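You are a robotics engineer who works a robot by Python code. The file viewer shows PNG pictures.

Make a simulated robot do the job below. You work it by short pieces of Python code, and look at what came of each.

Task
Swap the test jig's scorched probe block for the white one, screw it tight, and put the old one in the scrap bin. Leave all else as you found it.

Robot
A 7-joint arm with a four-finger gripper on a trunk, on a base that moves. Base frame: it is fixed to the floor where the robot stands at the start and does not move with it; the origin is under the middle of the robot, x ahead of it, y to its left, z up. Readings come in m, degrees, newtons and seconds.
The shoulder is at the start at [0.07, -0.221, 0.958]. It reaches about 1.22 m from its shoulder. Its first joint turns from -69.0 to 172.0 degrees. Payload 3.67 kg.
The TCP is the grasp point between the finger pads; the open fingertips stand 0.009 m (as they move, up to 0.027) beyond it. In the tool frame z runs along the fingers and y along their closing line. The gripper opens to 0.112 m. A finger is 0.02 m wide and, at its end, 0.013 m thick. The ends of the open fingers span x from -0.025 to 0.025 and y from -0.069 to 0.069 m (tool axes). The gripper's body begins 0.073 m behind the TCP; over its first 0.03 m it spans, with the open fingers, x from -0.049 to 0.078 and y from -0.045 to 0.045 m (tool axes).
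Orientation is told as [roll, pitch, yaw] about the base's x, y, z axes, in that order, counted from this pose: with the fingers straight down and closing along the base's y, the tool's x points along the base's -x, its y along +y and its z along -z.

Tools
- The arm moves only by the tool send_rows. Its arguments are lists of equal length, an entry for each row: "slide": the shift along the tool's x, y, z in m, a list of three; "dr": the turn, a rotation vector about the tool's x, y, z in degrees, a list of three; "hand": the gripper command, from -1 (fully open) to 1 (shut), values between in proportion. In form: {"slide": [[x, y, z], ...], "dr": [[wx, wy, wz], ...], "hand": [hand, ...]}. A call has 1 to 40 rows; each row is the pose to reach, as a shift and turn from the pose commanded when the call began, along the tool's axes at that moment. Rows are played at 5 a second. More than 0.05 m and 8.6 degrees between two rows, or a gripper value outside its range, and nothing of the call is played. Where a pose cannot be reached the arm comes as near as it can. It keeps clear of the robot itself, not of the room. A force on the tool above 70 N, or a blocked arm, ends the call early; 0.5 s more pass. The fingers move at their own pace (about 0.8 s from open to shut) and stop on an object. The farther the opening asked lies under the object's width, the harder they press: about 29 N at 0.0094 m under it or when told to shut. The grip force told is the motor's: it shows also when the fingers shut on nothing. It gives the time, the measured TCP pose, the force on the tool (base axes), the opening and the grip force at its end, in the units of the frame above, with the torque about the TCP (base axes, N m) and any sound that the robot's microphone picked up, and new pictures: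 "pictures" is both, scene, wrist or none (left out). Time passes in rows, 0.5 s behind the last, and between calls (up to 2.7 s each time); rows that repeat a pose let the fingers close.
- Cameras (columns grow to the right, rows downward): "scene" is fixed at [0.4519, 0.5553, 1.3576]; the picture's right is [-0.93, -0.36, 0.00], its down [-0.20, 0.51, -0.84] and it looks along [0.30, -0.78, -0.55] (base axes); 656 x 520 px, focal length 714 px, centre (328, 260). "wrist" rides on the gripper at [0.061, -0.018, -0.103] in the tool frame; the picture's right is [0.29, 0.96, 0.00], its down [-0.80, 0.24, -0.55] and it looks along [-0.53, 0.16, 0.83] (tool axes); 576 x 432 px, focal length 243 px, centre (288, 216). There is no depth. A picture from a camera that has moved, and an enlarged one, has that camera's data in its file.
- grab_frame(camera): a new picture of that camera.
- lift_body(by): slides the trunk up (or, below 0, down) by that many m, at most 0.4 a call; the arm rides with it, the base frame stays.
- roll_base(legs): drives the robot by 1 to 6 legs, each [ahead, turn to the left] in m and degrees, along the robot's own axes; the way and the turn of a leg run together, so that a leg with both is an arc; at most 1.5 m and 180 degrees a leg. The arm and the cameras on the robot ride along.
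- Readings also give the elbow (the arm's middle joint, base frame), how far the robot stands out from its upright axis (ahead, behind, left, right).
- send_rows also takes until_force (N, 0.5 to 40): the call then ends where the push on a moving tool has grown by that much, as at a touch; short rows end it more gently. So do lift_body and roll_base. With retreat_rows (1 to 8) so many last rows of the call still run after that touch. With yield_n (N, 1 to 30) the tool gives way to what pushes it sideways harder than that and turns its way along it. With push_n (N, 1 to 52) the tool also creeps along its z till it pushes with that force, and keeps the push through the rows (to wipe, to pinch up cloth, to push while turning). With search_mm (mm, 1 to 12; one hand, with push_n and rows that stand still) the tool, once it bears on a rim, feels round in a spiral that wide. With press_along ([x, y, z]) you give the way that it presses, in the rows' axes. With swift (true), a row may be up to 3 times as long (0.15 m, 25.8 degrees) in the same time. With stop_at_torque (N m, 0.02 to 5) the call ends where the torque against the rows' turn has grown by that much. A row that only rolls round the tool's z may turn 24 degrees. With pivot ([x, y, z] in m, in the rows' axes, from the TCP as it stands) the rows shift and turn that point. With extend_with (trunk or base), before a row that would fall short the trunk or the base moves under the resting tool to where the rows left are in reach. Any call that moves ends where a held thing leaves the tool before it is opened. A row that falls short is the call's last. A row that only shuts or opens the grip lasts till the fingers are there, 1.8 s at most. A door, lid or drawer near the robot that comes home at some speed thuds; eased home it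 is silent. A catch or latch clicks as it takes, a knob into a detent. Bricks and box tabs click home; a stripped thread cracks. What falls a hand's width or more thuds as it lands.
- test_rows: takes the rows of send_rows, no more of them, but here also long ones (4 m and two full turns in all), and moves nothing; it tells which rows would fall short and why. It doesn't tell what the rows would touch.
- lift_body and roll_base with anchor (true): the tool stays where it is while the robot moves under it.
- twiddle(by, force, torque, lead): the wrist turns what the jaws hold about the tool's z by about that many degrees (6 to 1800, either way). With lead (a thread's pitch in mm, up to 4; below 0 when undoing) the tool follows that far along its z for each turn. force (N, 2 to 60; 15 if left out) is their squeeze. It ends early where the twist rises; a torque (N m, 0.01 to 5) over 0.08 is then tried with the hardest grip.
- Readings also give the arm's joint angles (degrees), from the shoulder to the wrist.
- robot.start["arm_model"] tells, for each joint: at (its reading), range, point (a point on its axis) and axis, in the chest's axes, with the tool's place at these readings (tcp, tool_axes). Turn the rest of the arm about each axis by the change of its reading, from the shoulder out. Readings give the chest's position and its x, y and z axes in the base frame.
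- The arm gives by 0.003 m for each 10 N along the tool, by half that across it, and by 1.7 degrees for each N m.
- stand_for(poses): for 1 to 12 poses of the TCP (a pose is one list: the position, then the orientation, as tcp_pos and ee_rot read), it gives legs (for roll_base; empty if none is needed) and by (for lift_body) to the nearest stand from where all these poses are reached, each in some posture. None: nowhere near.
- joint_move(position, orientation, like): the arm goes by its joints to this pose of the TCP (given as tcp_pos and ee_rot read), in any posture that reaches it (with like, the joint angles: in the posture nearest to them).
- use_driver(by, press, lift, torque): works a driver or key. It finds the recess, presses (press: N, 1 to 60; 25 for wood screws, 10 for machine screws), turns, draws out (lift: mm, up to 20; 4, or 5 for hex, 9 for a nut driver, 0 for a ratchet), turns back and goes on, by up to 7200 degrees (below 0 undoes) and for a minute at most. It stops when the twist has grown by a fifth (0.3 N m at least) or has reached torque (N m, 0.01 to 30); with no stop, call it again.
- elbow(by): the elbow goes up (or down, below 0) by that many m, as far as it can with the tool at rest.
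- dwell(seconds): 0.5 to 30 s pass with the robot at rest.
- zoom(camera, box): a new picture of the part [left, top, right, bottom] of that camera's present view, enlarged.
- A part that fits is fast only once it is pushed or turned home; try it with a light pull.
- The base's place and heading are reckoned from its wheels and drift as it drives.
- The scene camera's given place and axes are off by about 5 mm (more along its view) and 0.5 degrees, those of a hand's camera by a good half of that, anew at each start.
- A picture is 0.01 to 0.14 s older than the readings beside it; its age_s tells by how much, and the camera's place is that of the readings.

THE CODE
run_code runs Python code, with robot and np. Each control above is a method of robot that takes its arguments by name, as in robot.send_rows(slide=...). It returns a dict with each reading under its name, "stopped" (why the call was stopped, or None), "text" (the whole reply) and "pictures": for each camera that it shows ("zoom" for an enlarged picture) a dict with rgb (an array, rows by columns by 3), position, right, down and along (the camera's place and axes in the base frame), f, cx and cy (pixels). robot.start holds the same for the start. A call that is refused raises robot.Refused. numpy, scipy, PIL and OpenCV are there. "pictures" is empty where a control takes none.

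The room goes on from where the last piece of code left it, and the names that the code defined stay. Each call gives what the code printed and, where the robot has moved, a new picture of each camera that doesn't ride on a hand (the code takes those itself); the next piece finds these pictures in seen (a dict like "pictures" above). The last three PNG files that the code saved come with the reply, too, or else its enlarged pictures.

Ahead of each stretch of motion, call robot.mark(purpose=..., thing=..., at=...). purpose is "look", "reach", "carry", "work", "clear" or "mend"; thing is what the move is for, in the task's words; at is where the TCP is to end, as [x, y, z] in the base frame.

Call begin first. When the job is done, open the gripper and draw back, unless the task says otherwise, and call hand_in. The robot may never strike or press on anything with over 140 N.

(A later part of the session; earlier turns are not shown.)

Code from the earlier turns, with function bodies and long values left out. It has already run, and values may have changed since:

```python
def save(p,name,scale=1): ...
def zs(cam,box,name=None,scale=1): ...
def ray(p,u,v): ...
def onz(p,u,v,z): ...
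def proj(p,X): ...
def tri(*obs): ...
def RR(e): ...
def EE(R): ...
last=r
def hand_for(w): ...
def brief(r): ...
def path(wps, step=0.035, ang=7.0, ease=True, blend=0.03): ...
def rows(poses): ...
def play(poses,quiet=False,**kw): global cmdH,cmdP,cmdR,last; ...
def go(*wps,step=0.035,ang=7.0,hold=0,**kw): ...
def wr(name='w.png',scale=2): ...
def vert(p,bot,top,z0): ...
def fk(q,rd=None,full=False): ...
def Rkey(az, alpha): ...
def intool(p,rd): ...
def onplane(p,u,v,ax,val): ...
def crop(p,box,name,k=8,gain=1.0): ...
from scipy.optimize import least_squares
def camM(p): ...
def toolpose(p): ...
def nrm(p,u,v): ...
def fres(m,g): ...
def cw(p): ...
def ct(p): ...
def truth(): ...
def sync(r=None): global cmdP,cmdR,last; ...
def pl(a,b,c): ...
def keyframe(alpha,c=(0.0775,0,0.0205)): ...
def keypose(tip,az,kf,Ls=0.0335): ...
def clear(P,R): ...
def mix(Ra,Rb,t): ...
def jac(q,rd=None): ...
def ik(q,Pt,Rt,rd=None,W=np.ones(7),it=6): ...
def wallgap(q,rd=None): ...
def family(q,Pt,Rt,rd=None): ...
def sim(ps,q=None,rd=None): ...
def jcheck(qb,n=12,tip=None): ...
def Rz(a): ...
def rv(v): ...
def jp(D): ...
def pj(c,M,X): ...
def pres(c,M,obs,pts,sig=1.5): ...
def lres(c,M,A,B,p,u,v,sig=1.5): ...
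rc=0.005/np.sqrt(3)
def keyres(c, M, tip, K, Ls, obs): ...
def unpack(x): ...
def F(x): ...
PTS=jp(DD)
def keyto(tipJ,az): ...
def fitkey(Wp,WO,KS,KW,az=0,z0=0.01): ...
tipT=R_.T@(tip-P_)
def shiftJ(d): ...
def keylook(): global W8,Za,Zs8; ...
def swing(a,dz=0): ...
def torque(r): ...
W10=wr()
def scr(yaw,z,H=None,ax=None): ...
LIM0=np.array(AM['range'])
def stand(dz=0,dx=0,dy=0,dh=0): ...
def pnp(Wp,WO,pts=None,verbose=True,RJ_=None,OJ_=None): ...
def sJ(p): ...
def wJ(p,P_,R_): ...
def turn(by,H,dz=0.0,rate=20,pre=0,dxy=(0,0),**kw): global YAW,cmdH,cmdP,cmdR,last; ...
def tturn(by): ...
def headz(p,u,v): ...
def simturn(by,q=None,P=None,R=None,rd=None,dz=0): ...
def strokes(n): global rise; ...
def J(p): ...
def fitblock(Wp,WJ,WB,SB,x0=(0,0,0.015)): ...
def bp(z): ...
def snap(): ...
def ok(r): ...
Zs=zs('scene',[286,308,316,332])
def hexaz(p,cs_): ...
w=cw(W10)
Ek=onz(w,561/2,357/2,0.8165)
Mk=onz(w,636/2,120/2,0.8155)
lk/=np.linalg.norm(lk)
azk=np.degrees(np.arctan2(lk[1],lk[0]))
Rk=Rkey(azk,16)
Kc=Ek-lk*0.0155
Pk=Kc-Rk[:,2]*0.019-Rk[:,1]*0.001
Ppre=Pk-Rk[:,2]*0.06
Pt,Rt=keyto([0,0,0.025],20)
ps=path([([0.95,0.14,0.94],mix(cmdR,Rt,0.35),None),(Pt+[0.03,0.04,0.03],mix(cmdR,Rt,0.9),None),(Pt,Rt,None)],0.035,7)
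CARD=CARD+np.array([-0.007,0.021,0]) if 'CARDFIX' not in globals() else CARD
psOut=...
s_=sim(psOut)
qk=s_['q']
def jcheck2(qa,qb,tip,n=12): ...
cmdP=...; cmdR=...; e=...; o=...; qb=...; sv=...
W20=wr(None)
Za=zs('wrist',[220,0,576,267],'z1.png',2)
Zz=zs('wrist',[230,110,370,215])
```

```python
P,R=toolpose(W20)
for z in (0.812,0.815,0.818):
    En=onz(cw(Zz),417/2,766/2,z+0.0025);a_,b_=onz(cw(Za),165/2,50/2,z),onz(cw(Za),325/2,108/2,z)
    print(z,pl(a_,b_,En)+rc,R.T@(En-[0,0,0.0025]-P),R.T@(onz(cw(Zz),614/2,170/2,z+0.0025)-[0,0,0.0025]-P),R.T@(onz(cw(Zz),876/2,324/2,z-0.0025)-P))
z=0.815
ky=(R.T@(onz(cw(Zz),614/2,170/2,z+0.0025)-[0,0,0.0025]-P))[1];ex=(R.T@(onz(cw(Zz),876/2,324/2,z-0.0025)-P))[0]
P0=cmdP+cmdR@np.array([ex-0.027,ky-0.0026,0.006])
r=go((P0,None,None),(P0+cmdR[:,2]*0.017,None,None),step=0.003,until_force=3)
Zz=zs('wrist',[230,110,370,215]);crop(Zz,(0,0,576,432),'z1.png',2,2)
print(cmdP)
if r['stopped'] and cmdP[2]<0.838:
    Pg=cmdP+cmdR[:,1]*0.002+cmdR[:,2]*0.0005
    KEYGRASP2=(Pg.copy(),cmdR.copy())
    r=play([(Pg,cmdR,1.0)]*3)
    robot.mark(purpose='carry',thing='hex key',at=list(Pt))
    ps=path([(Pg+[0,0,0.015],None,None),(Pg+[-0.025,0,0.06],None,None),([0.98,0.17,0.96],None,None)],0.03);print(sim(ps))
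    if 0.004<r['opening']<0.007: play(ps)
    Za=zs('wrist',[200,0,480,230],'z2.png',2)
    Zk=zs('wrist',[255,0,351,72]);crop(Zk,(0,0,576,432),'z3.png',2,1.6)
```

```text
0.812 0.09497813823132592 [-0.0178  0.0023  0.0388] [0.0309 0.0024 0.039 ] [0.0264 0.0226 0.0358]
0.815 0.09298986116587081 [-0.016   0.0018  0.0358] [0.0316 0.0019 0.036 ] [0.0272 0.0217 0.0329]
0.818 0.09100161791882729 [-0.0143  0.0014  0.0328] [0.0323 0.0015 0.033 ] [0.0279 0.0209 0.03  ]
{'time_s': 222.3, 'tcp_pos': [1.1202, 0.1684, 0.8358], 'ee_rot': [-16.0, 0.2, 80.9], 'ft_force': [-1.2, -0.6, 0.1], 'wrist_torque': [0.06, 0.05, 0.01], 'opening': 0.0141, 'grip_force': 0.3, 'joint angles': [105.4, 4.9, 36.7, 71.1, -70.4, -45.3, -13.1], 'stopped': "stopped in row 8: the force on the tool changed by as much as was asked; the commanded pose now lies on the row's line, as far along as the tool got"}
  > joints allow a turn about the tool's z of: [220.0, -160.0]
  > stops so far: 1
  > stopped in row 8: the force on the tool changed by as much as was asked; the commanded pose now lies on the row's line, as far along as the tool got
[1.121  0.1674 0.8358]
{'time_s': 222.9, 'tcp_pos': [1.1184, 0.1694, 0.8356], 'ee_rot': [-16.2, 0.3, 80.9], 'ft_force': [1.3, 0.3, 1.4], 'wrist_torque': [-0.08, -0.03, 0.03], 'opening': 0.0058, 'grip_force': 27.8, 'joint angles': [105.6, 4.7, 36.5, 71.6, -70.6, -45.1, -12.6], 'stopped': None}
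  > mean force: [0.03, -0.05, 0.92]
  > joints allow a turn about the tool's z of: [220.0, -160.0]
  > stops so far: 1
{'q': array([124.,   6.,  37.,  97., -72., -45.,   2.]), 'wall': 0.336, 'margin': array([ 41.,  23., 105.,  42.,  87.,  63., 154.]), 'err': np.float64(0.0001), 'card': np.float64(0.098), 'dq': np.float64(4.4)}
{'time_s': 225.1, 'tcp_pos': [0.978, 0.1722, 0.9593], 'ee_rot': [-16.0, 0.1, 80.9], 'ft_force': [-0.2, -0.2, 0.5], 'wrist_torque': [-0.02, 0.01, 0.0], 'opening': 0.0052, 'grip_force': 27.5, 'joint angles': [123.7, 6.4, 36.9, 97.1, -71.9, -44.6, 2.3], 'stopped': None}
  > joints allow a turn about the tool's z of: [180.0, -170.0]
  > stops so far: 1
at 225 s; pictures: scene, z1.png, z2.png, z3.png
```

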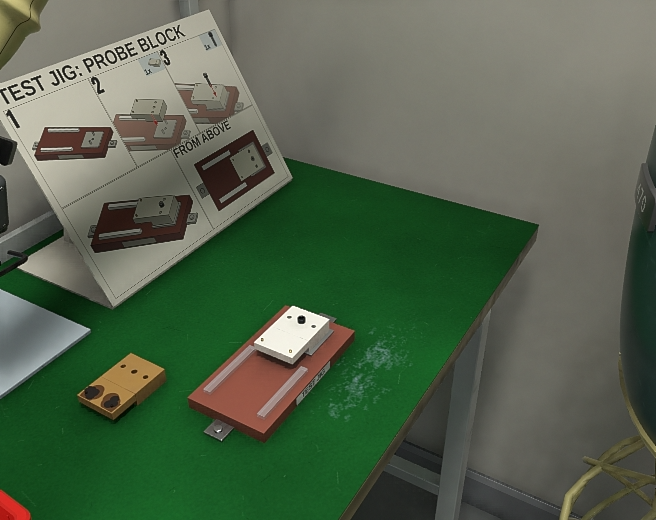

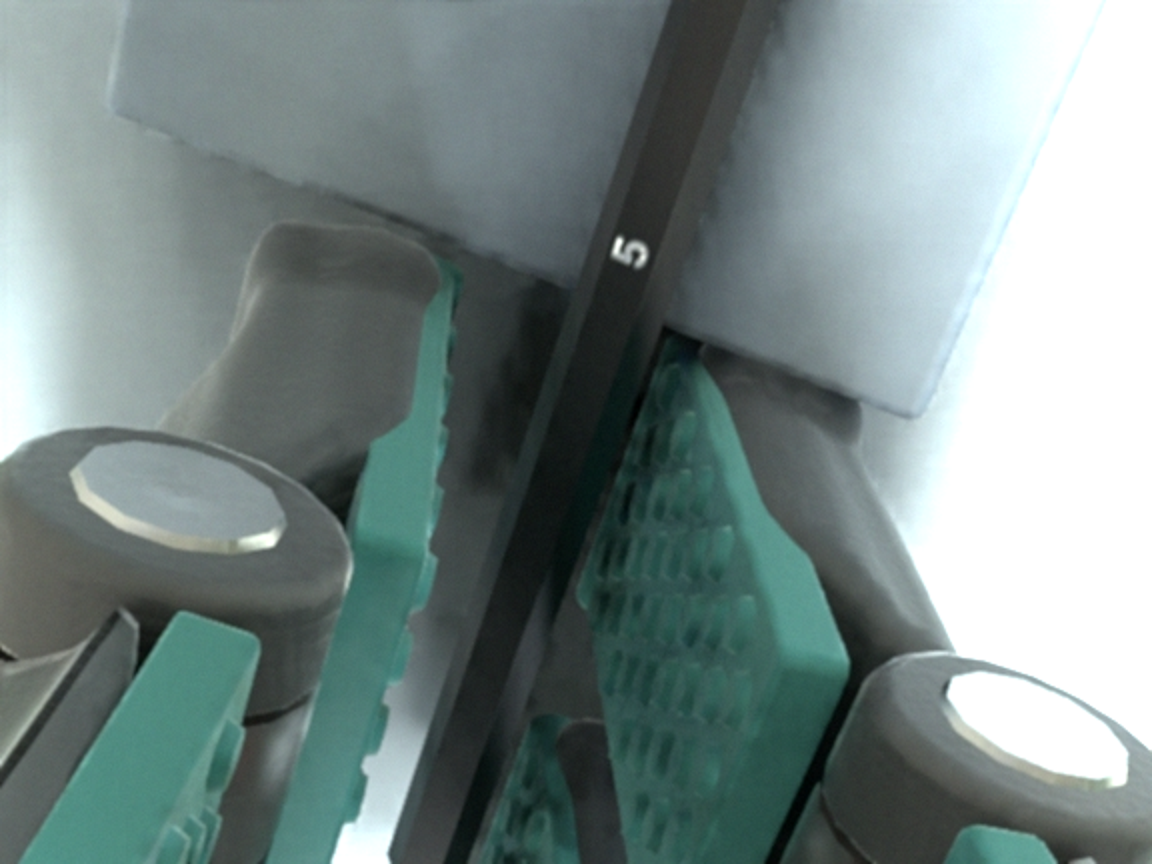

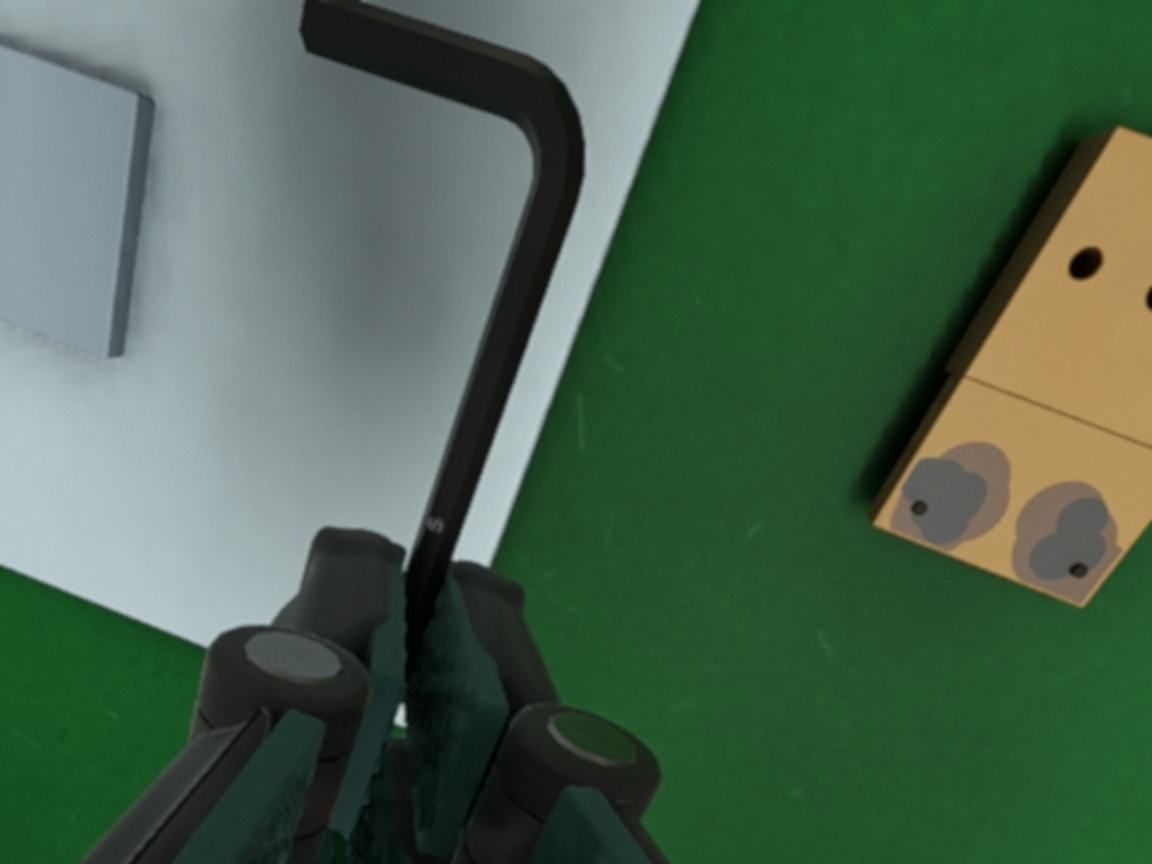

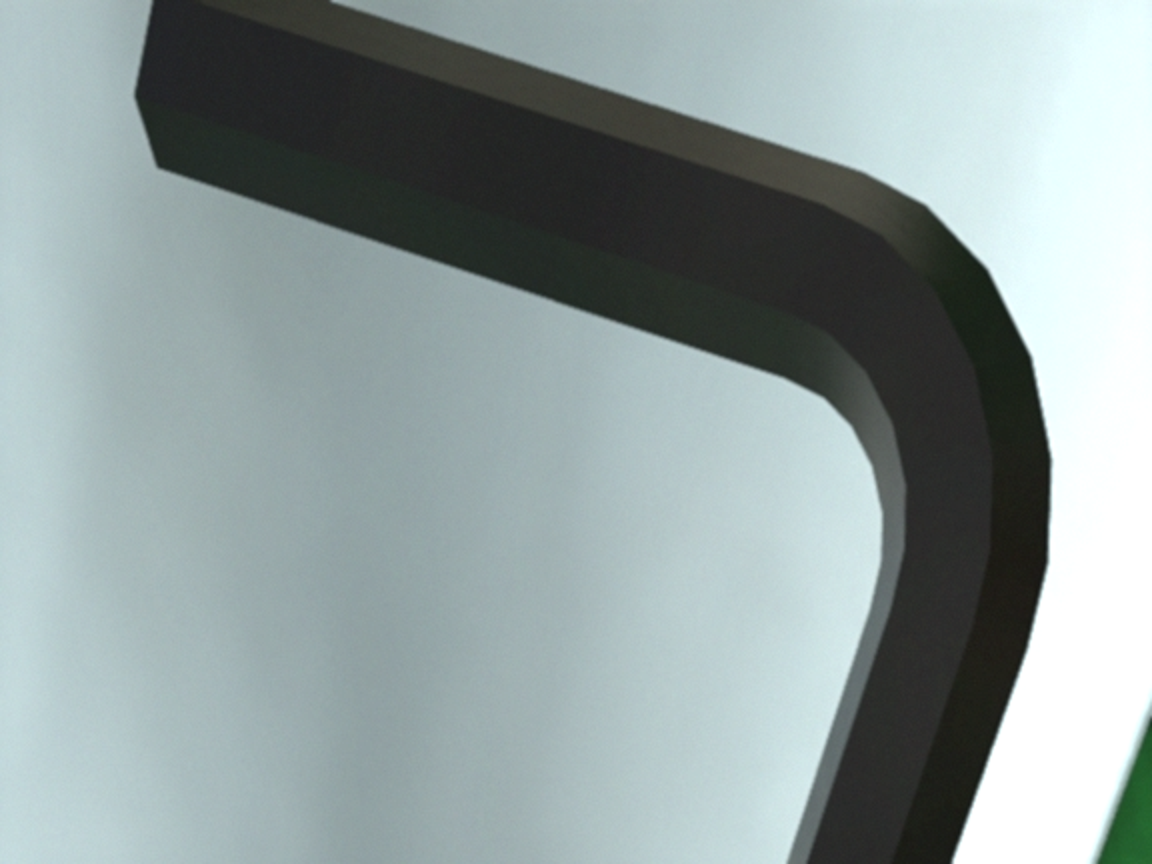

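```python
tipT=tipT+np.array([-0.0007,0,0.001])
Pt,Rt=keyto([0,0,0.015],20)
qb,e=ik([120,-4,-16,118,78,-85,-85],Pt+[0,0,0.04],Rt,it=30)
o=jcheck2(np.array(last['joint angles']),qb,tipT);print(np.round(qb),o.min(0))
assert o[:,3].min()>0.2 and o[:,4].min()>0.05 and o[:,8].min()>0.855 and o[:,9].min()>0.04
r=robot.joint_move(position=(Pt+[0,0,0.04]).tolist(),orientation=EE(Rt).tolist(),like=qb.tolist());brief(r);sync(r);print(r['elbow'])
ps=path([(Pt,Rt,None)],0.02);print(sim(ps))
if not r['stopped'] and sim(ps)['wall']>0.15: play(ps)
W8=wr(None)
Za=zs('wrist',[165,0,341,132]);crop(Za,(0,0,576,432),'z1.png',2,1.0)
Zs8=zs('scene',[270,280,334,331]);crop(Zs8,(0,0,656,520),'z2.png',2,1.8)
```

```text
[123.  -2. -19. 121.  82. -82. -89.] [ 0.6987 -0.0362  0.8797  0.3362  0.0987  0.8457  0.6321 -0.096   0.871
  0.0856]
{'time_s': 230.3, 'tcp_pos': [0.794, -0.0344, 0.9294], 'ee_rot': [64.9, -0.5, 9.7], 'ft_force': [0.3, -0.1, 0.5], 'wrist_torque': [-0.01, -0.02, 0.04], 'opening': 0.0052, 'grip_force': 27.2, 'joint angles': [124.3, 1.5, -16.1, 120.7, 80.1, -78.0, -88.2], 'stopped': None}
  > stops so far: 1
[0.7533, -0.1287, 1.49]
{'q': array([120.,   2., -15., 119.,  81., -77., -91.]), 'wall': 0.348, 'margin': array([ 41.,  19., 126.,  18.,  78.,  32.,  76.]), 'err': np.float64(0.0001), 'card': np.float64(0.105), 'dq': np.float64(1.6)}
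{'time_s': 231.6, 'tcp_pos': [0.7935, -0.0359, 0.8894], 'ee_rot': [64.9, -0.5, 9.8], 'ft_force': [-0.9, -0.8, -0.8], 'wrist_torque': [-0.05, -0.03, 0.01], 'opening': 0.0052, 'grip_force': 27.0, 'joint angles': [119.7, 2.4, -15.2, 118.5, 81.2, -77.1, -90.5], 'stopped': None}
  > joints allow a turn about the tool's z of: [260.0, -80.0]
  > stops so far: 1
at 232 s; pictures: scene, z1.png, z2.png
```

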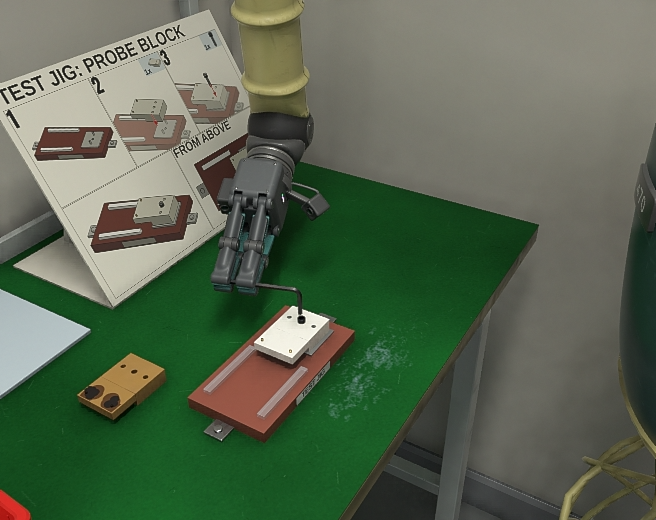

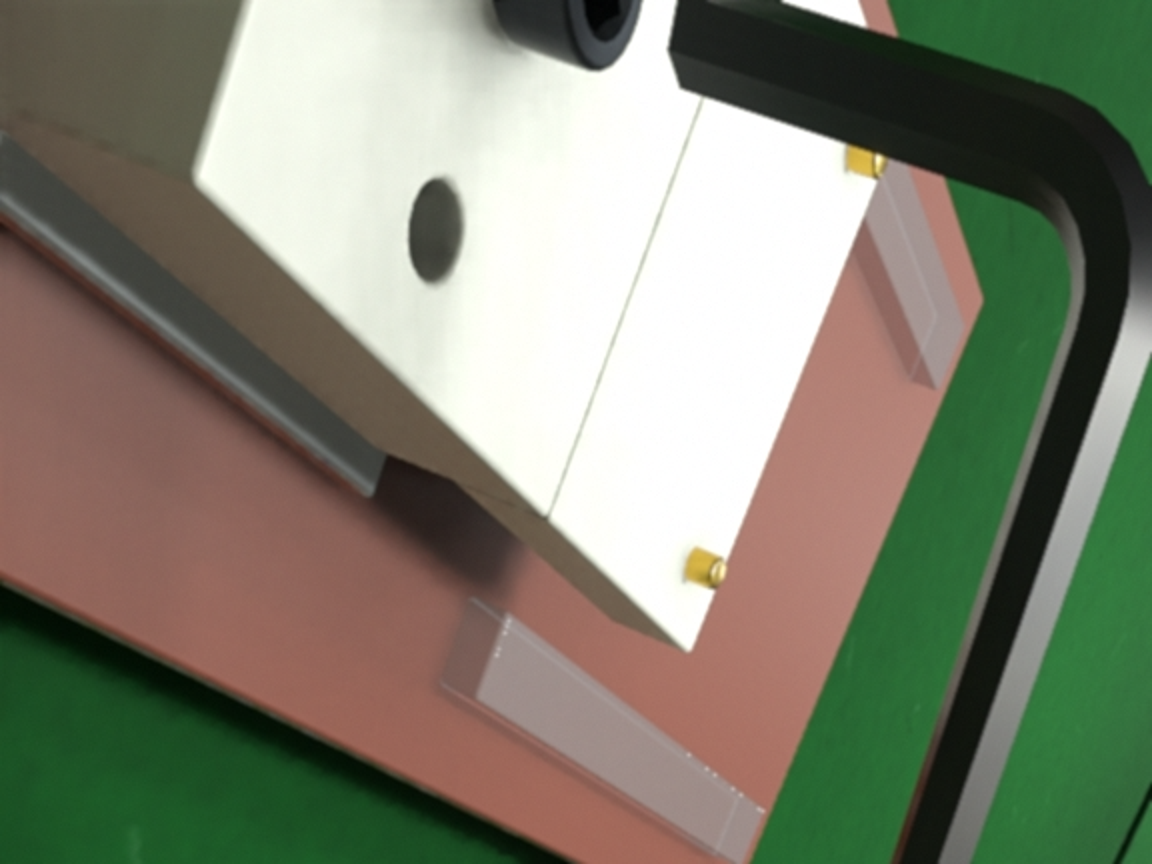

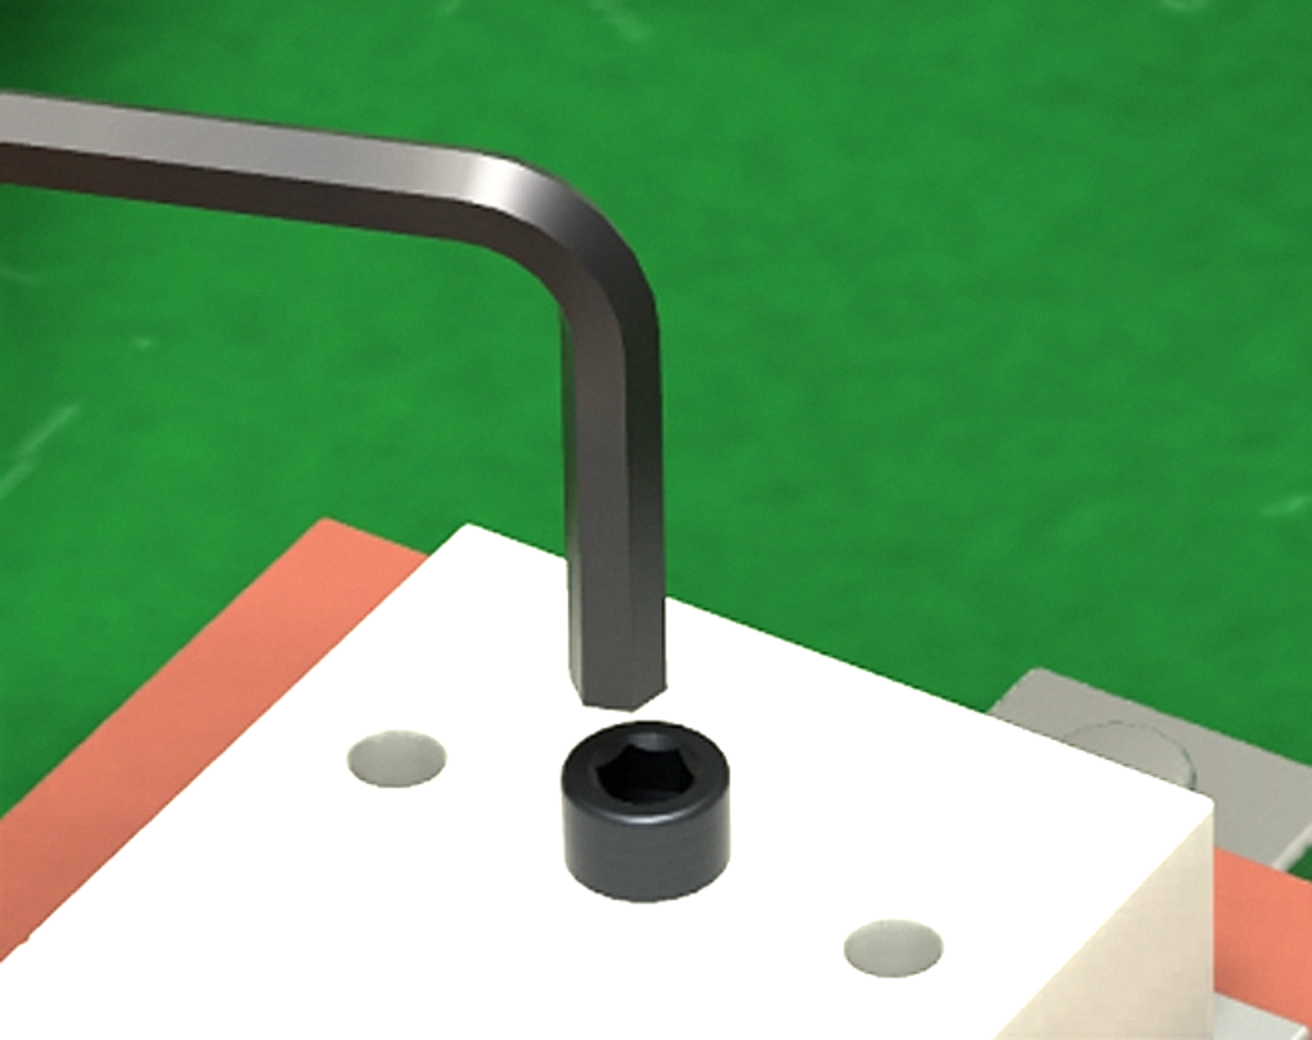

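```python
PTS0=dict(PTS)
sh=(onz(sJ(Zs8),397/2,758.5/2,0)+onz(sJ(Zs8),893.5/2,948.5/2,0))/2;print(sh)
PTS={k:(np.array(v)+sh if k[0] in 'BHP' else v) for k,v in PTS0.items()}
WO=[(Za,'Bfb',193,180),(Za,'Hf',436,230),(Za,'Bfs',548,519),(Za,'Bff',690,654),(Za,'Jnf',984,299),(Za,'Pf',718,572)]
KS=[(Zs8,'tip',0,569,671),(Zs8,'tip',1,584,705),(Zs8,'tip',2,632,712),(Zs8,'tip',3,668,688),(Zs8,'s',0,560,325),(Zs8,'s',3,660,340),(Zs8,'s',2,625,370),(Zs8,'l',2,0,182),(Zs8,'l',2,470,243),(Zs8,'l',1,0,143),(Zs8,'l',1,460,201)]
KW8=[(Za,'tip',0,681,87),(Za,'tip',-1,669,49),(Za,'s',0,1020,200),(Za,'s',3,1055,88),(Za,'s',3,778,0),(Za,'l',0,973,863),(Za,'l',3,889,863),(Za,'l',3,1066,325)]
tip,K,P_,R_=fitkey(W8,WO,KS,KW8,az=20)
tipT=R_.T@(tip-P_);KT=R_.T@K
RJk=cmdR@R_.T;OJk=cmdP-RJk@P_
def keyto2(tipJ,az):
    R=RJk@Rz(az)@KT.T;return OJk+RJk@np.array(tipJ)-R@tipT,R
robot.mark(purpose='reach',thing='screw, with the hex key',at=list(keyto2([0,0,0.008],20)[0]))
go((*keyto2([0,0,0.008],20),None),step=0.004,ang=1.5,quiet=True)
W8=wr(None)
Za=zs('wrist',[165,0,341,132]);crop(Za,(0,0,576,432),'z1.png',2,1.0)
Zs8=zs('scene',[270,280,334,331]);crop(Zs8,(0,0,656,520),'z2.png',2,1.8)
```

```text
[0.0002 0.0003 0.    ]
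cost 10.8 max 2.8 cam [ 0.      0.0001 -0.0009] [-0.018  -0.1875  0.0967] 
 tip [0.001  0.001  0.0127] rot [ 0.2145 -0.2605 -1.1027] tipT [ 0.0766 -0.0293  0.0328] alpha 25.257580530186257
at 233 s; pictures: scene, z1.png, z2.png
```

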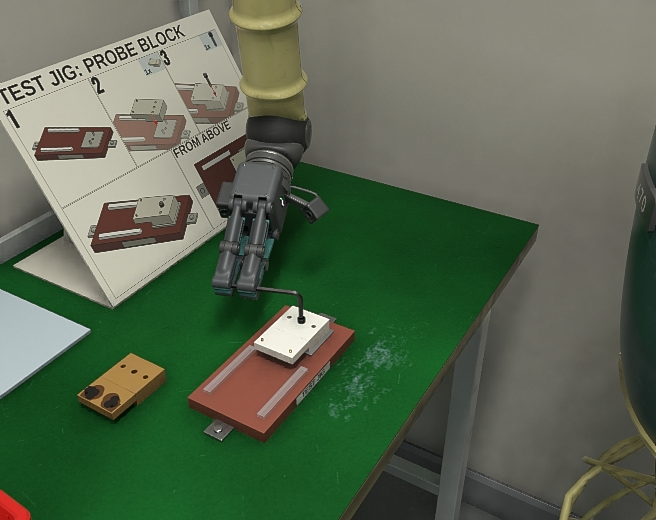

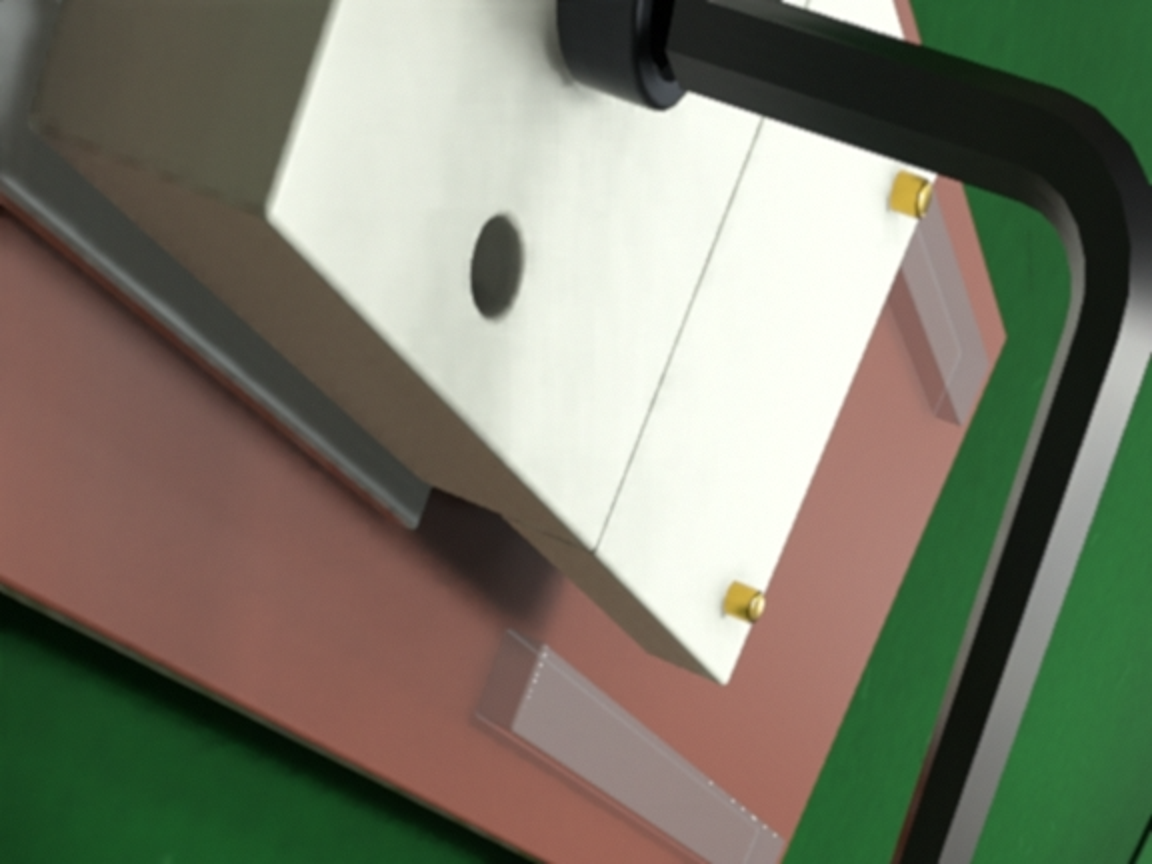

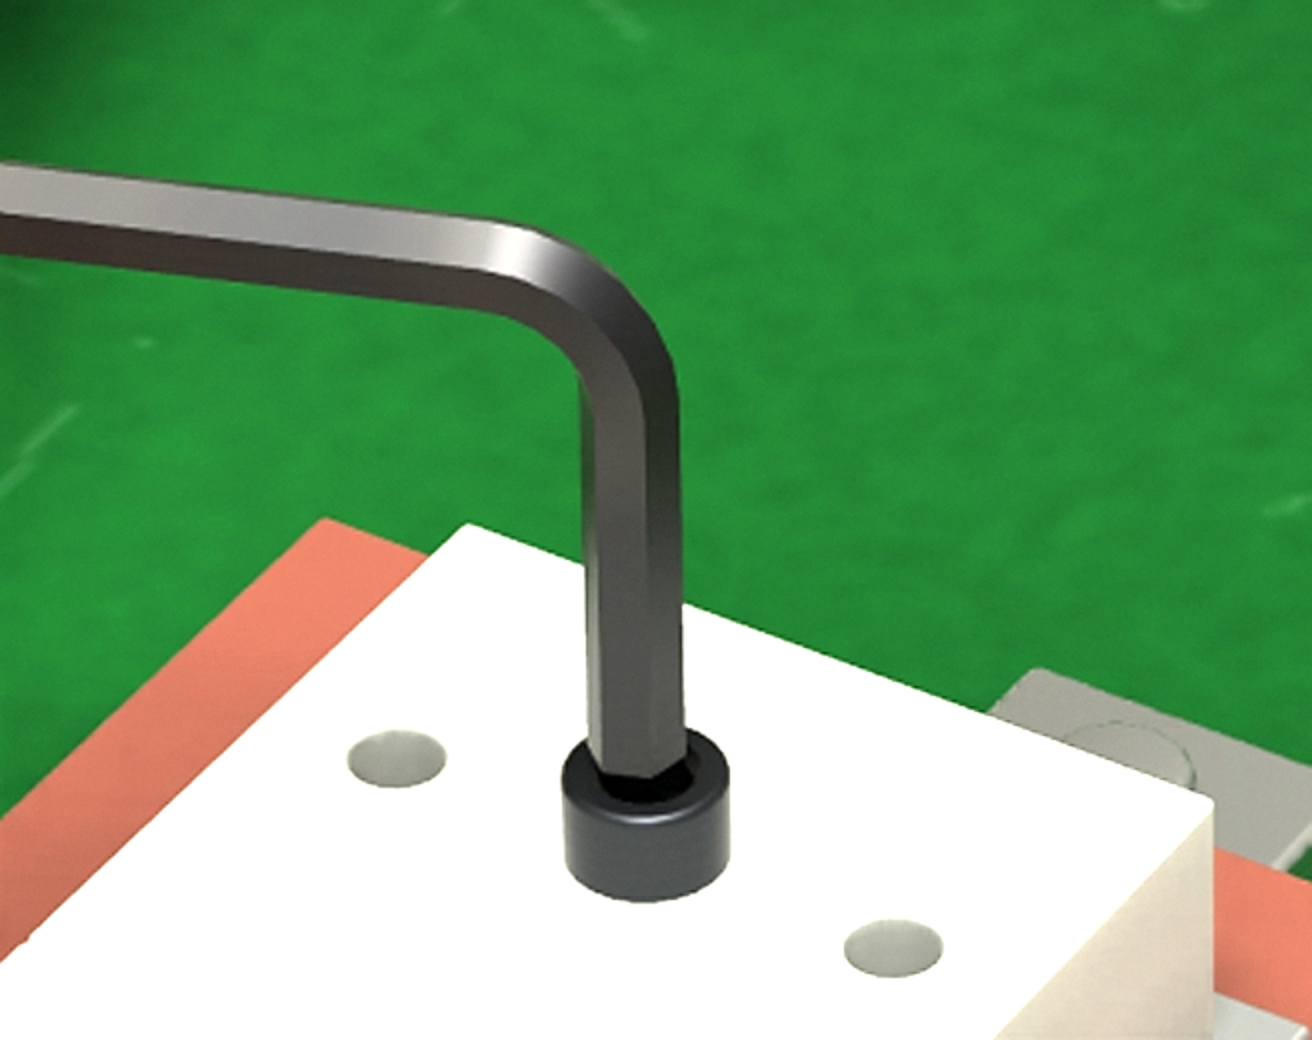

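```python
WO=[(Za,'Bfb',265,215),(Za,'Hf',497.5,266.5),(Za,'Bfs',594,552),(Za,'Bff',725,687),(Za,'Jnf',1006,337),(Za,'Pf',757,606),(Za,'Pn',923,199),(Za,'Bfb0',28,121)]
KS=[(Zs8,'tip',1,603,772),(Zs8,'tip',2,652,779),(Zs8,'tip',3,687,754),(Zs8,'s',0,580,390),(Zs8,'s',0,587,720),(Zs8,'s',3,679,400),(Zs8,'s',3,686,720),(Zs8,'l',2,0,252),(Zs8,'l',2,480,310),(Zs8,'l',1,0,213),(Zs8,'l',1,480,268)]
tip,K,P_,R_=fitkey(W8,WO,KS,KW8,az=20)
P0=shiftJ([-tip[0],-tip[1],0])
robot.mark(purpose='work',thing='screw, with the hex key',at=list(P0-[0,0,0.006]))
r=play([(P0-[0,0,z],cmdR,1.0) for z in [0.0002,0.001,0.002,0.003,0.004,0.005,0.006,0.007,0.008,0.009]],until_force=5)
keylook()
```

```text
cost 11.2 max 2.4 cam [-0.0005  0.0002 -0.001 ] [ 0.0244 -0.2972 -0.0723] 
 tip [0.0004 0.0003 0.0077] rot [ 0.7885 -0.1467  0.079 ] tipT [ 0.0766 -0.0293  0.0331] alpha 25.80862196760346
{'time_s': 235.3, 'tcp_pos': [0.7935, -0.0359, 0.8773], 'ee_rot': [65.1, -0.2, 10.9], 'ft_force': [3.0, 0.2, -0.2], 'wrist_torque': [-0.07, -0.1, -0.01], 'opening': 0.0052, 'grip_force': 27.1, 'joint angles': [118.5, 2.7, -14.8, 117.4, 80.3, -76.9, -90.5], 'stopped': "stopped in row 10: the force on the tool changed by as much as was asked; the commanded pose now lies on the row's line, as far along as the tool got"}
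  > joints allow a turn about the tool's z of: [260.0, -80.0]
  > stops so far: 1
  > stopped in row 10: the force on the tool changed by as much as was asked; the commanded pose now lies on the row's line, as far along as the tool got
at 235 s; pictures: scene, z1.png, z2.png
```

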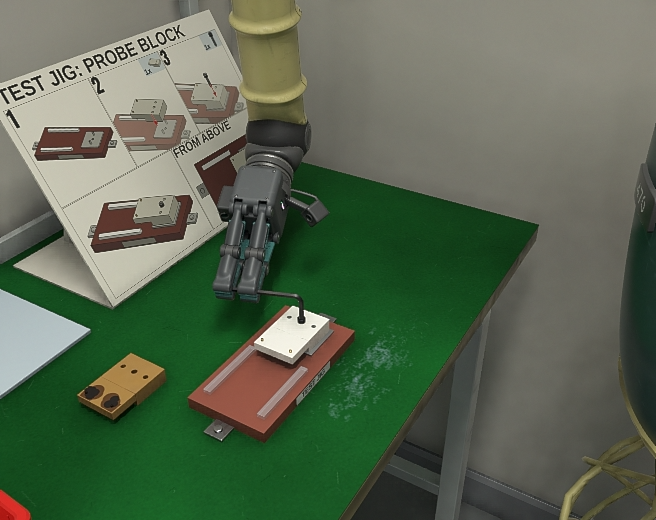

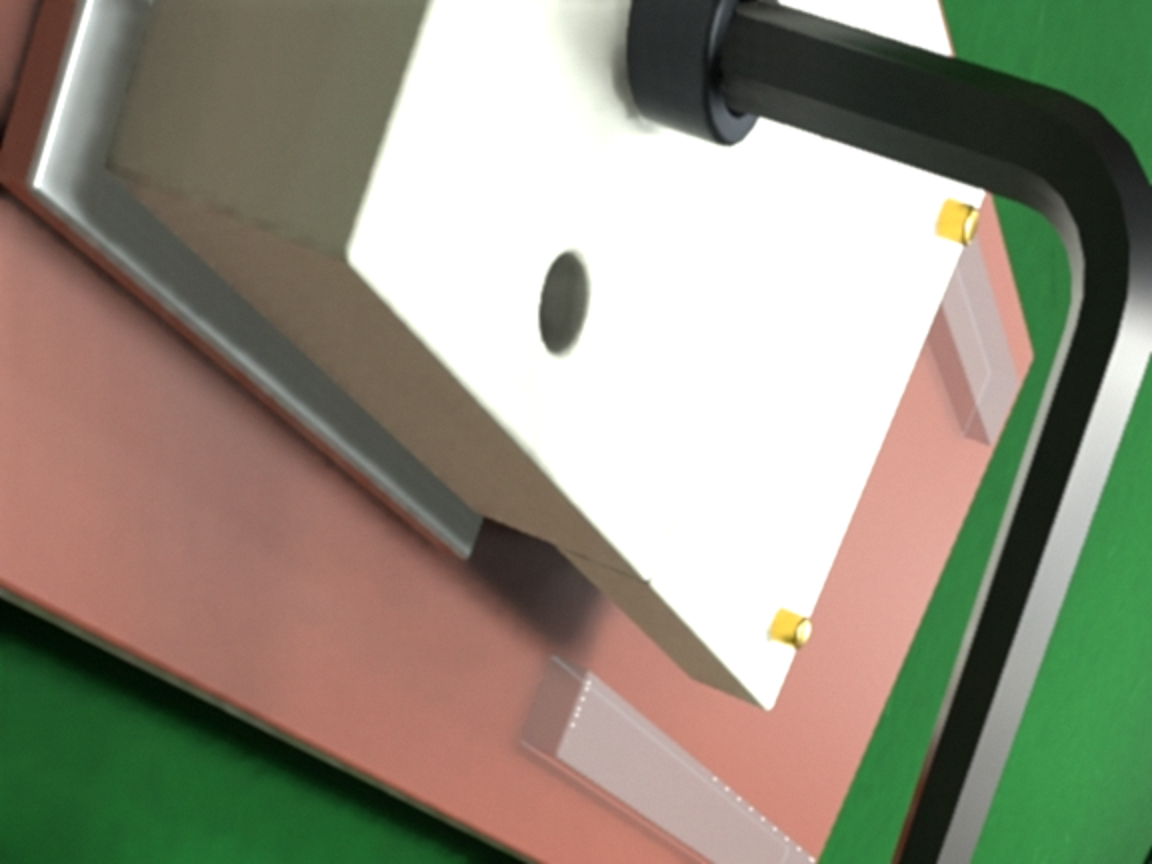

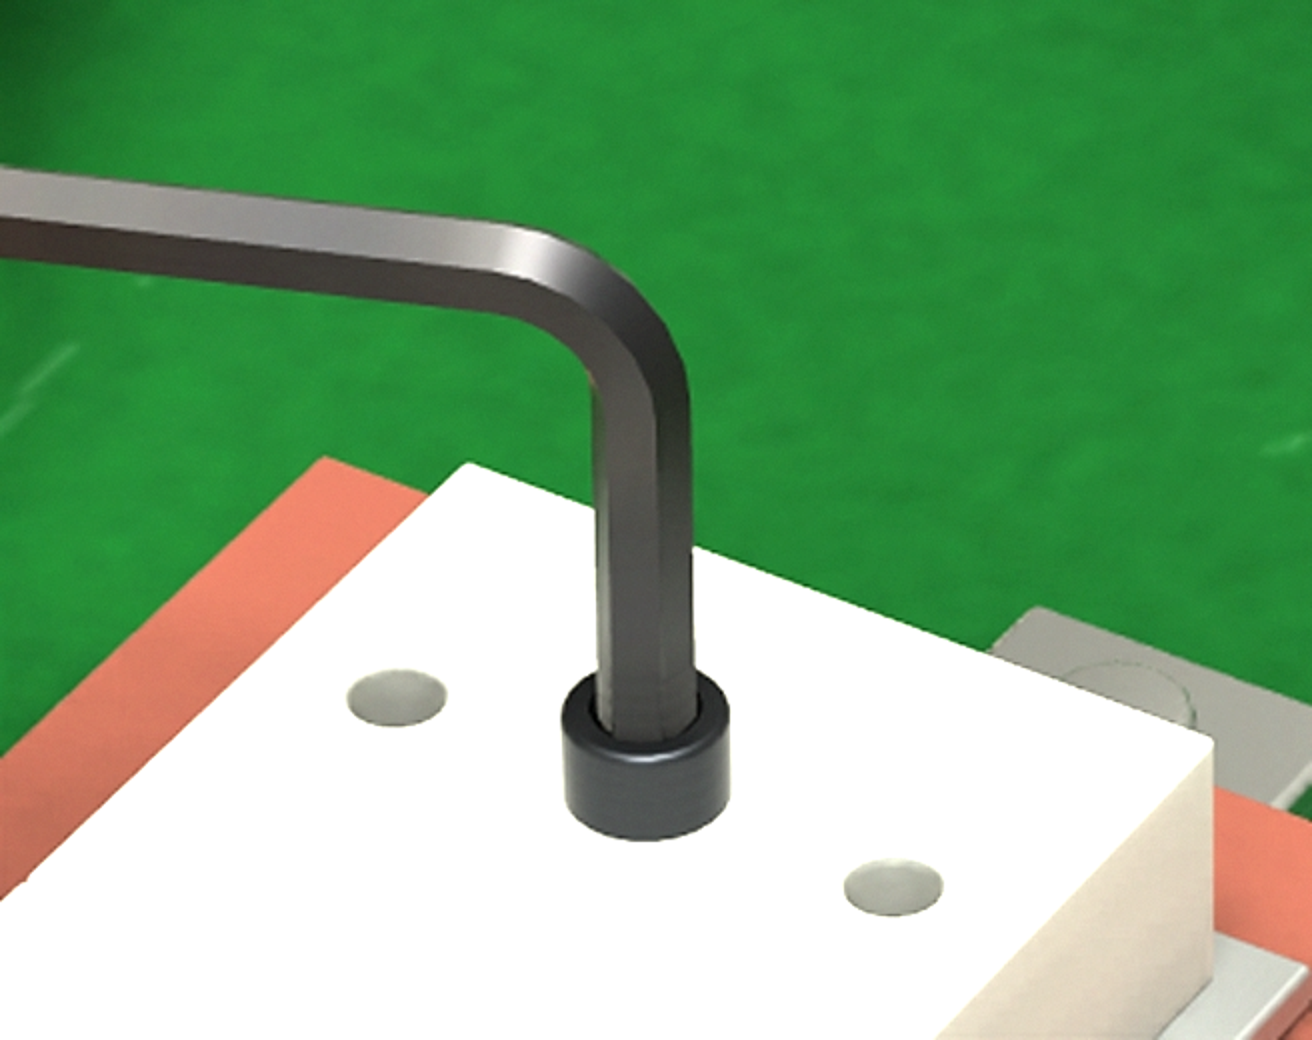

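```python
AX=cmdP+cmdR@tipT; PK0,RK0=cmdP.copy(),cmdR.copy()
print(sim([swing(-a) for a in range(0,41,5)]),robot.test_rows(**rows([swing(-a) for a in range(5,41,5)]))['text'])
DZ=-0.0008
r=play([swing(-a,DZ) for a in (1,3,5,7,9,10)],quiet=True);m=torque(r);aa=10
while m<0.45 and aa<36 and not r['stopped']:
    r=play([swing(-aa-d,DZ) for d in (1,2,3)],quiet=True);aa+=3;print(aa,end=' ');m=torque(r)
print(aa,r['text']);keylook()
```

```text
{'q': array([ 120.,   14.,  -13.,  135.,  115.,  -76., -104.]), 'wall': 0.248, 'margin': array([ 45.,  21., 127.,   4.,  44.,  33.,  63.]), 'err': np.float64(0.0), 'card': np.float64(0.096), 'dq': np.float64(4.9)} every row is in reach
F [4.2 0.8 3.6] M tcp [ 0.08  0.11 -0.06] M tip [-0.011   0.0033  0.0699] rot [65.0, 0.0, 0.8] open 0.0052 None []
13 F [5.  2.  3.8] M tcp [ 0.02  0.02 -0.1 ] M tip [-0.1405 -0.0623  0.1545] rot [65.2, -0.4, -2.4] open 0.0052 None []
16 F [5.4 0.9 5.2] M tcp [ 0.08  0.07 -0.02] M tip [-0.082  -0.0981  0.1773] rot [65.0, -0.2, -5.1] open 0.0052 None []
19 F [3.7 0.2 4.5] M tcp [ 0.02  0.06 -0.05] M tip [-0.1164 -0.1184  0.07  ] rot [65.2, -0.2, -8.4] open 0.0052 None []
22 F [5.3 2.4 5.4] M tcp [ 0.09  0.07 -0.13] M tip [-0.1842 -0.0997  0.2145] rot [65.3, -0.2, -11.7] open 0.0052 None []
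25 F [4.7 3.3 4.5] M tcp [ 0.05  0.03 -0.06] M tip [-0.2461 -0.093   0.3394] rot [65.5, -0.2, -14.3] open 0.0052 None []
28 F [4.4 1.5 5.4] M tcp [0.14 0.15 0.  ] M tip [-0.1353 -0.0368  0.2762] rot [65.4, -0.2, -17.4] open 0.0052 None []
31 F [6.  1.5 5.2] M tcp [ 0.1   0.   -0.08] M tip [-0.1861 -0.0972  0.2781] rot [65.6, -0.2, -20.4] open 0.0052 None []
34 F [6.6 2.  4.6] M tcp [ 0.16  0.01 -0.1 ] M tip [-0.1358 -0.0105  0.3333] rot [65.1, -0.3, -23.6] open 0.0052 None []
37 F [6.9 2.4 4.6] M tcp [ 0.02  0.02 -0.07] M tip [-0.3063  0.0214  0.4188] rot [65.7, -0.3, -26.2] open 0.0052 None []
37 time_s: 245.2
tcp_pos: [0.776, -0.0823, 0.8775]
ee_rot: [65.7, -0.3, -26.2]
ft_force: [6.9, 2.4, 4.6]
wrist_torque: [0.02, 0.02, -0.07]
opening: 0.0052
grip_force: 27.2
joint angles: [119.5, 13.5, -13.1, 133.5, 112.3, -75.4, -103.2]
elbow: [0.7784, -0.2332, 1.4413]
joints allow a turn about the tool's z of: [360.0, -80.0]
trunk travel left (down, up): [-0.673, 0.167]
robot x, y, heading: [0.1965, 0.018, 10.7]
stands out: [0.612, 0.28, 0.3, 0.428]
chest position: [0.199, 0.0172, 1.2231]
chest axes: [[0.9837, 0.1796, -0.0004], [-0.1796, 0.9837, 0.0005], [0.0004, -0.0004, 1.0]]
stops so far: 1
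at 245 s; pictures: scene, z1.png, z2.png
```

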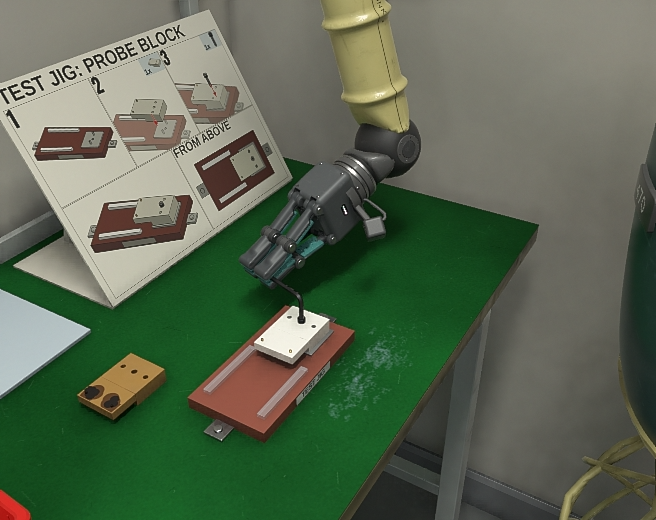

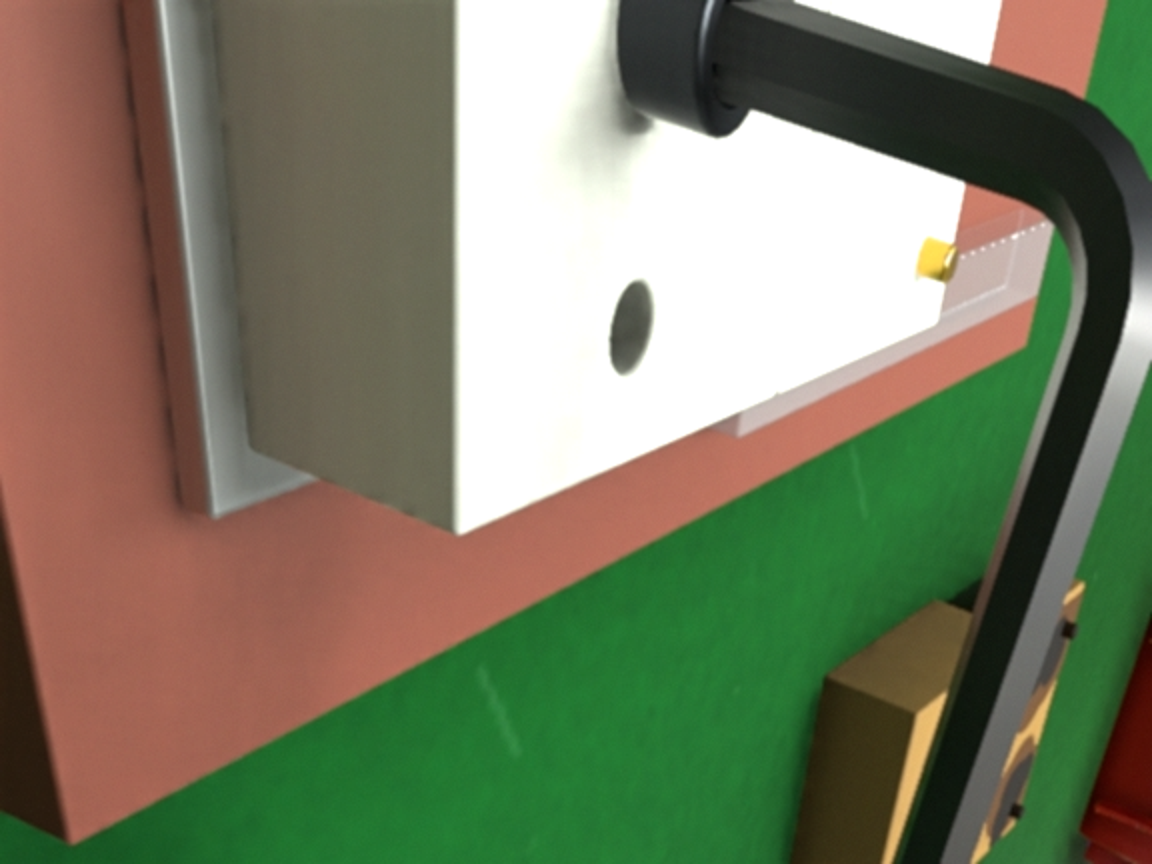

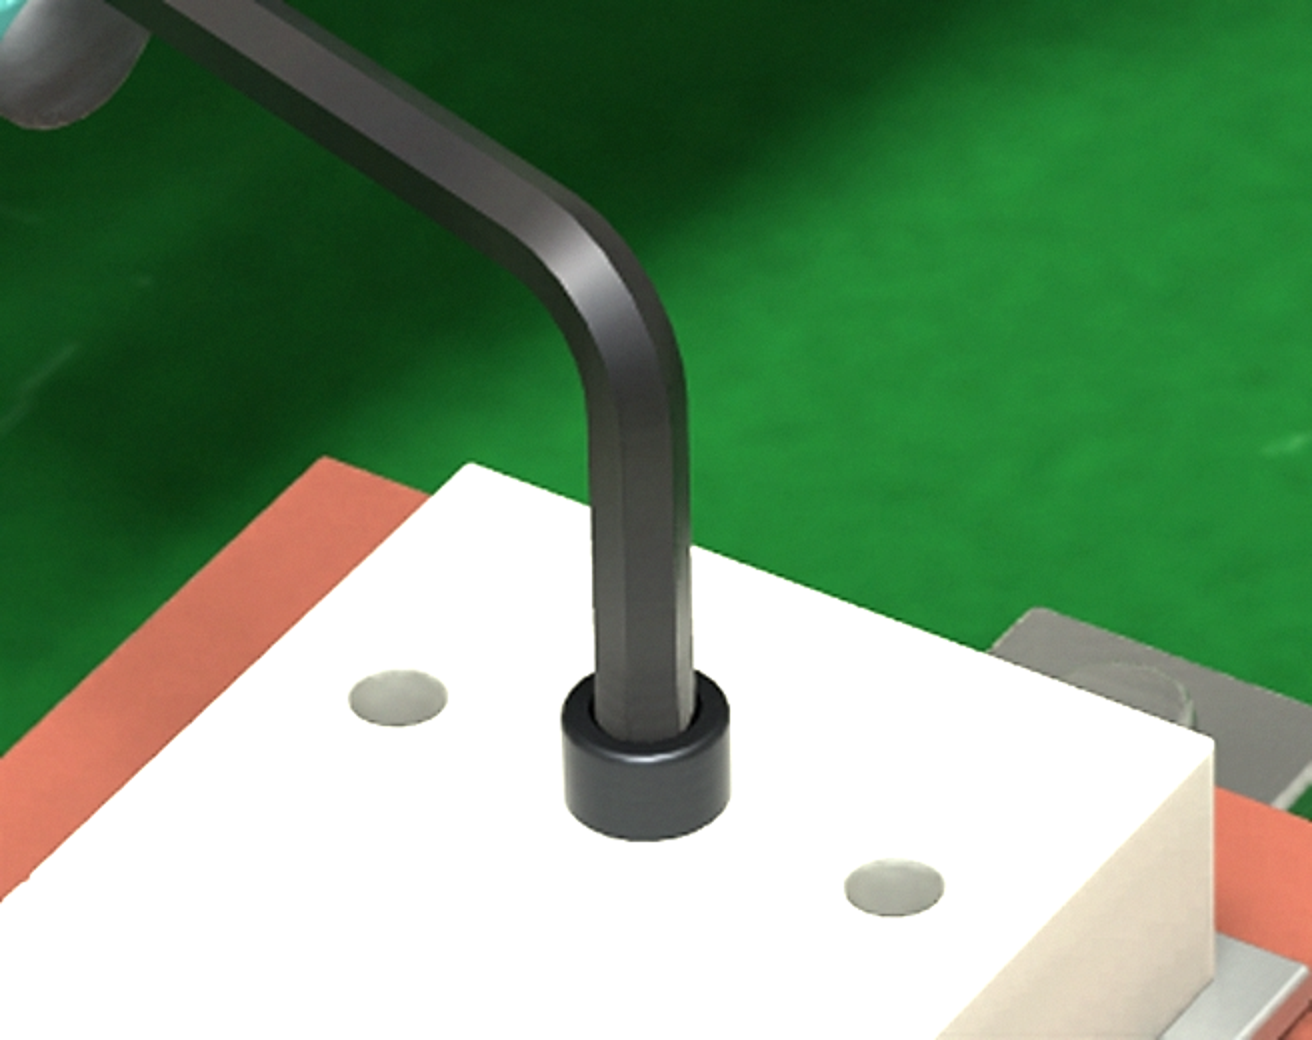

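```python
def sw2(a,dz,dx=0.0008):
    P,R,H=swing(a,dz);return (P+[dx,0,0],R,H)
ps=[sw2(-34,0),sw2(-31,0.001),sw2(-30,0.004),sw2(-30,0.008),sw2(-28,0.010)]+[sw2(a,0.010) for a in (-22,-14,-6,2,10,18,24,28)]+[sw2(30,0.0075)]
s_=sim(ps);t=robot.test_rows(**rows(ps))['text'];print(s_,t)
assert s_['wall']>0.15 and s_['card']>0.025 and t.startswith('every')
r=play(ps,quiet=True);torque(r)
W8=wr(None)
Za=zs('wrist',[165,0,341,132]);crop(Za,(0,0,576,432),'z1.png',2,1.0)
Zs8=zs('scene',[270,280,334,331]);crop(Zs8,(0,0,656,520),'z2.png',2,1.8)
Zs=zs('scene',[286,308,316,332]);crop(Zs,(0,0,656,520),'z3.png',2,2.2)
```

```text
{'q': array([117.,  -5., -12., 107.,  59., -82., -87.]), 'wall': 0.259, 'margin': array([ 44.,  13., 127.,   7.,  50.,  28.,  66.]), 'err': np.float64(0.0001), 'card': np.float64(0.039), 'dq': np.float64(7.1)} every row is in reach
F [-0.7 -0.6 -0.4] M tcp [ 0.02 -0.05  0.  ] M tip [ 0.0296 -0.0508 -0.0156] rot [64.8, -0.1, 40.8] open 0.0052 None []
at 248 s; pictures: scene, z1.png, z2.png, z3.png
```

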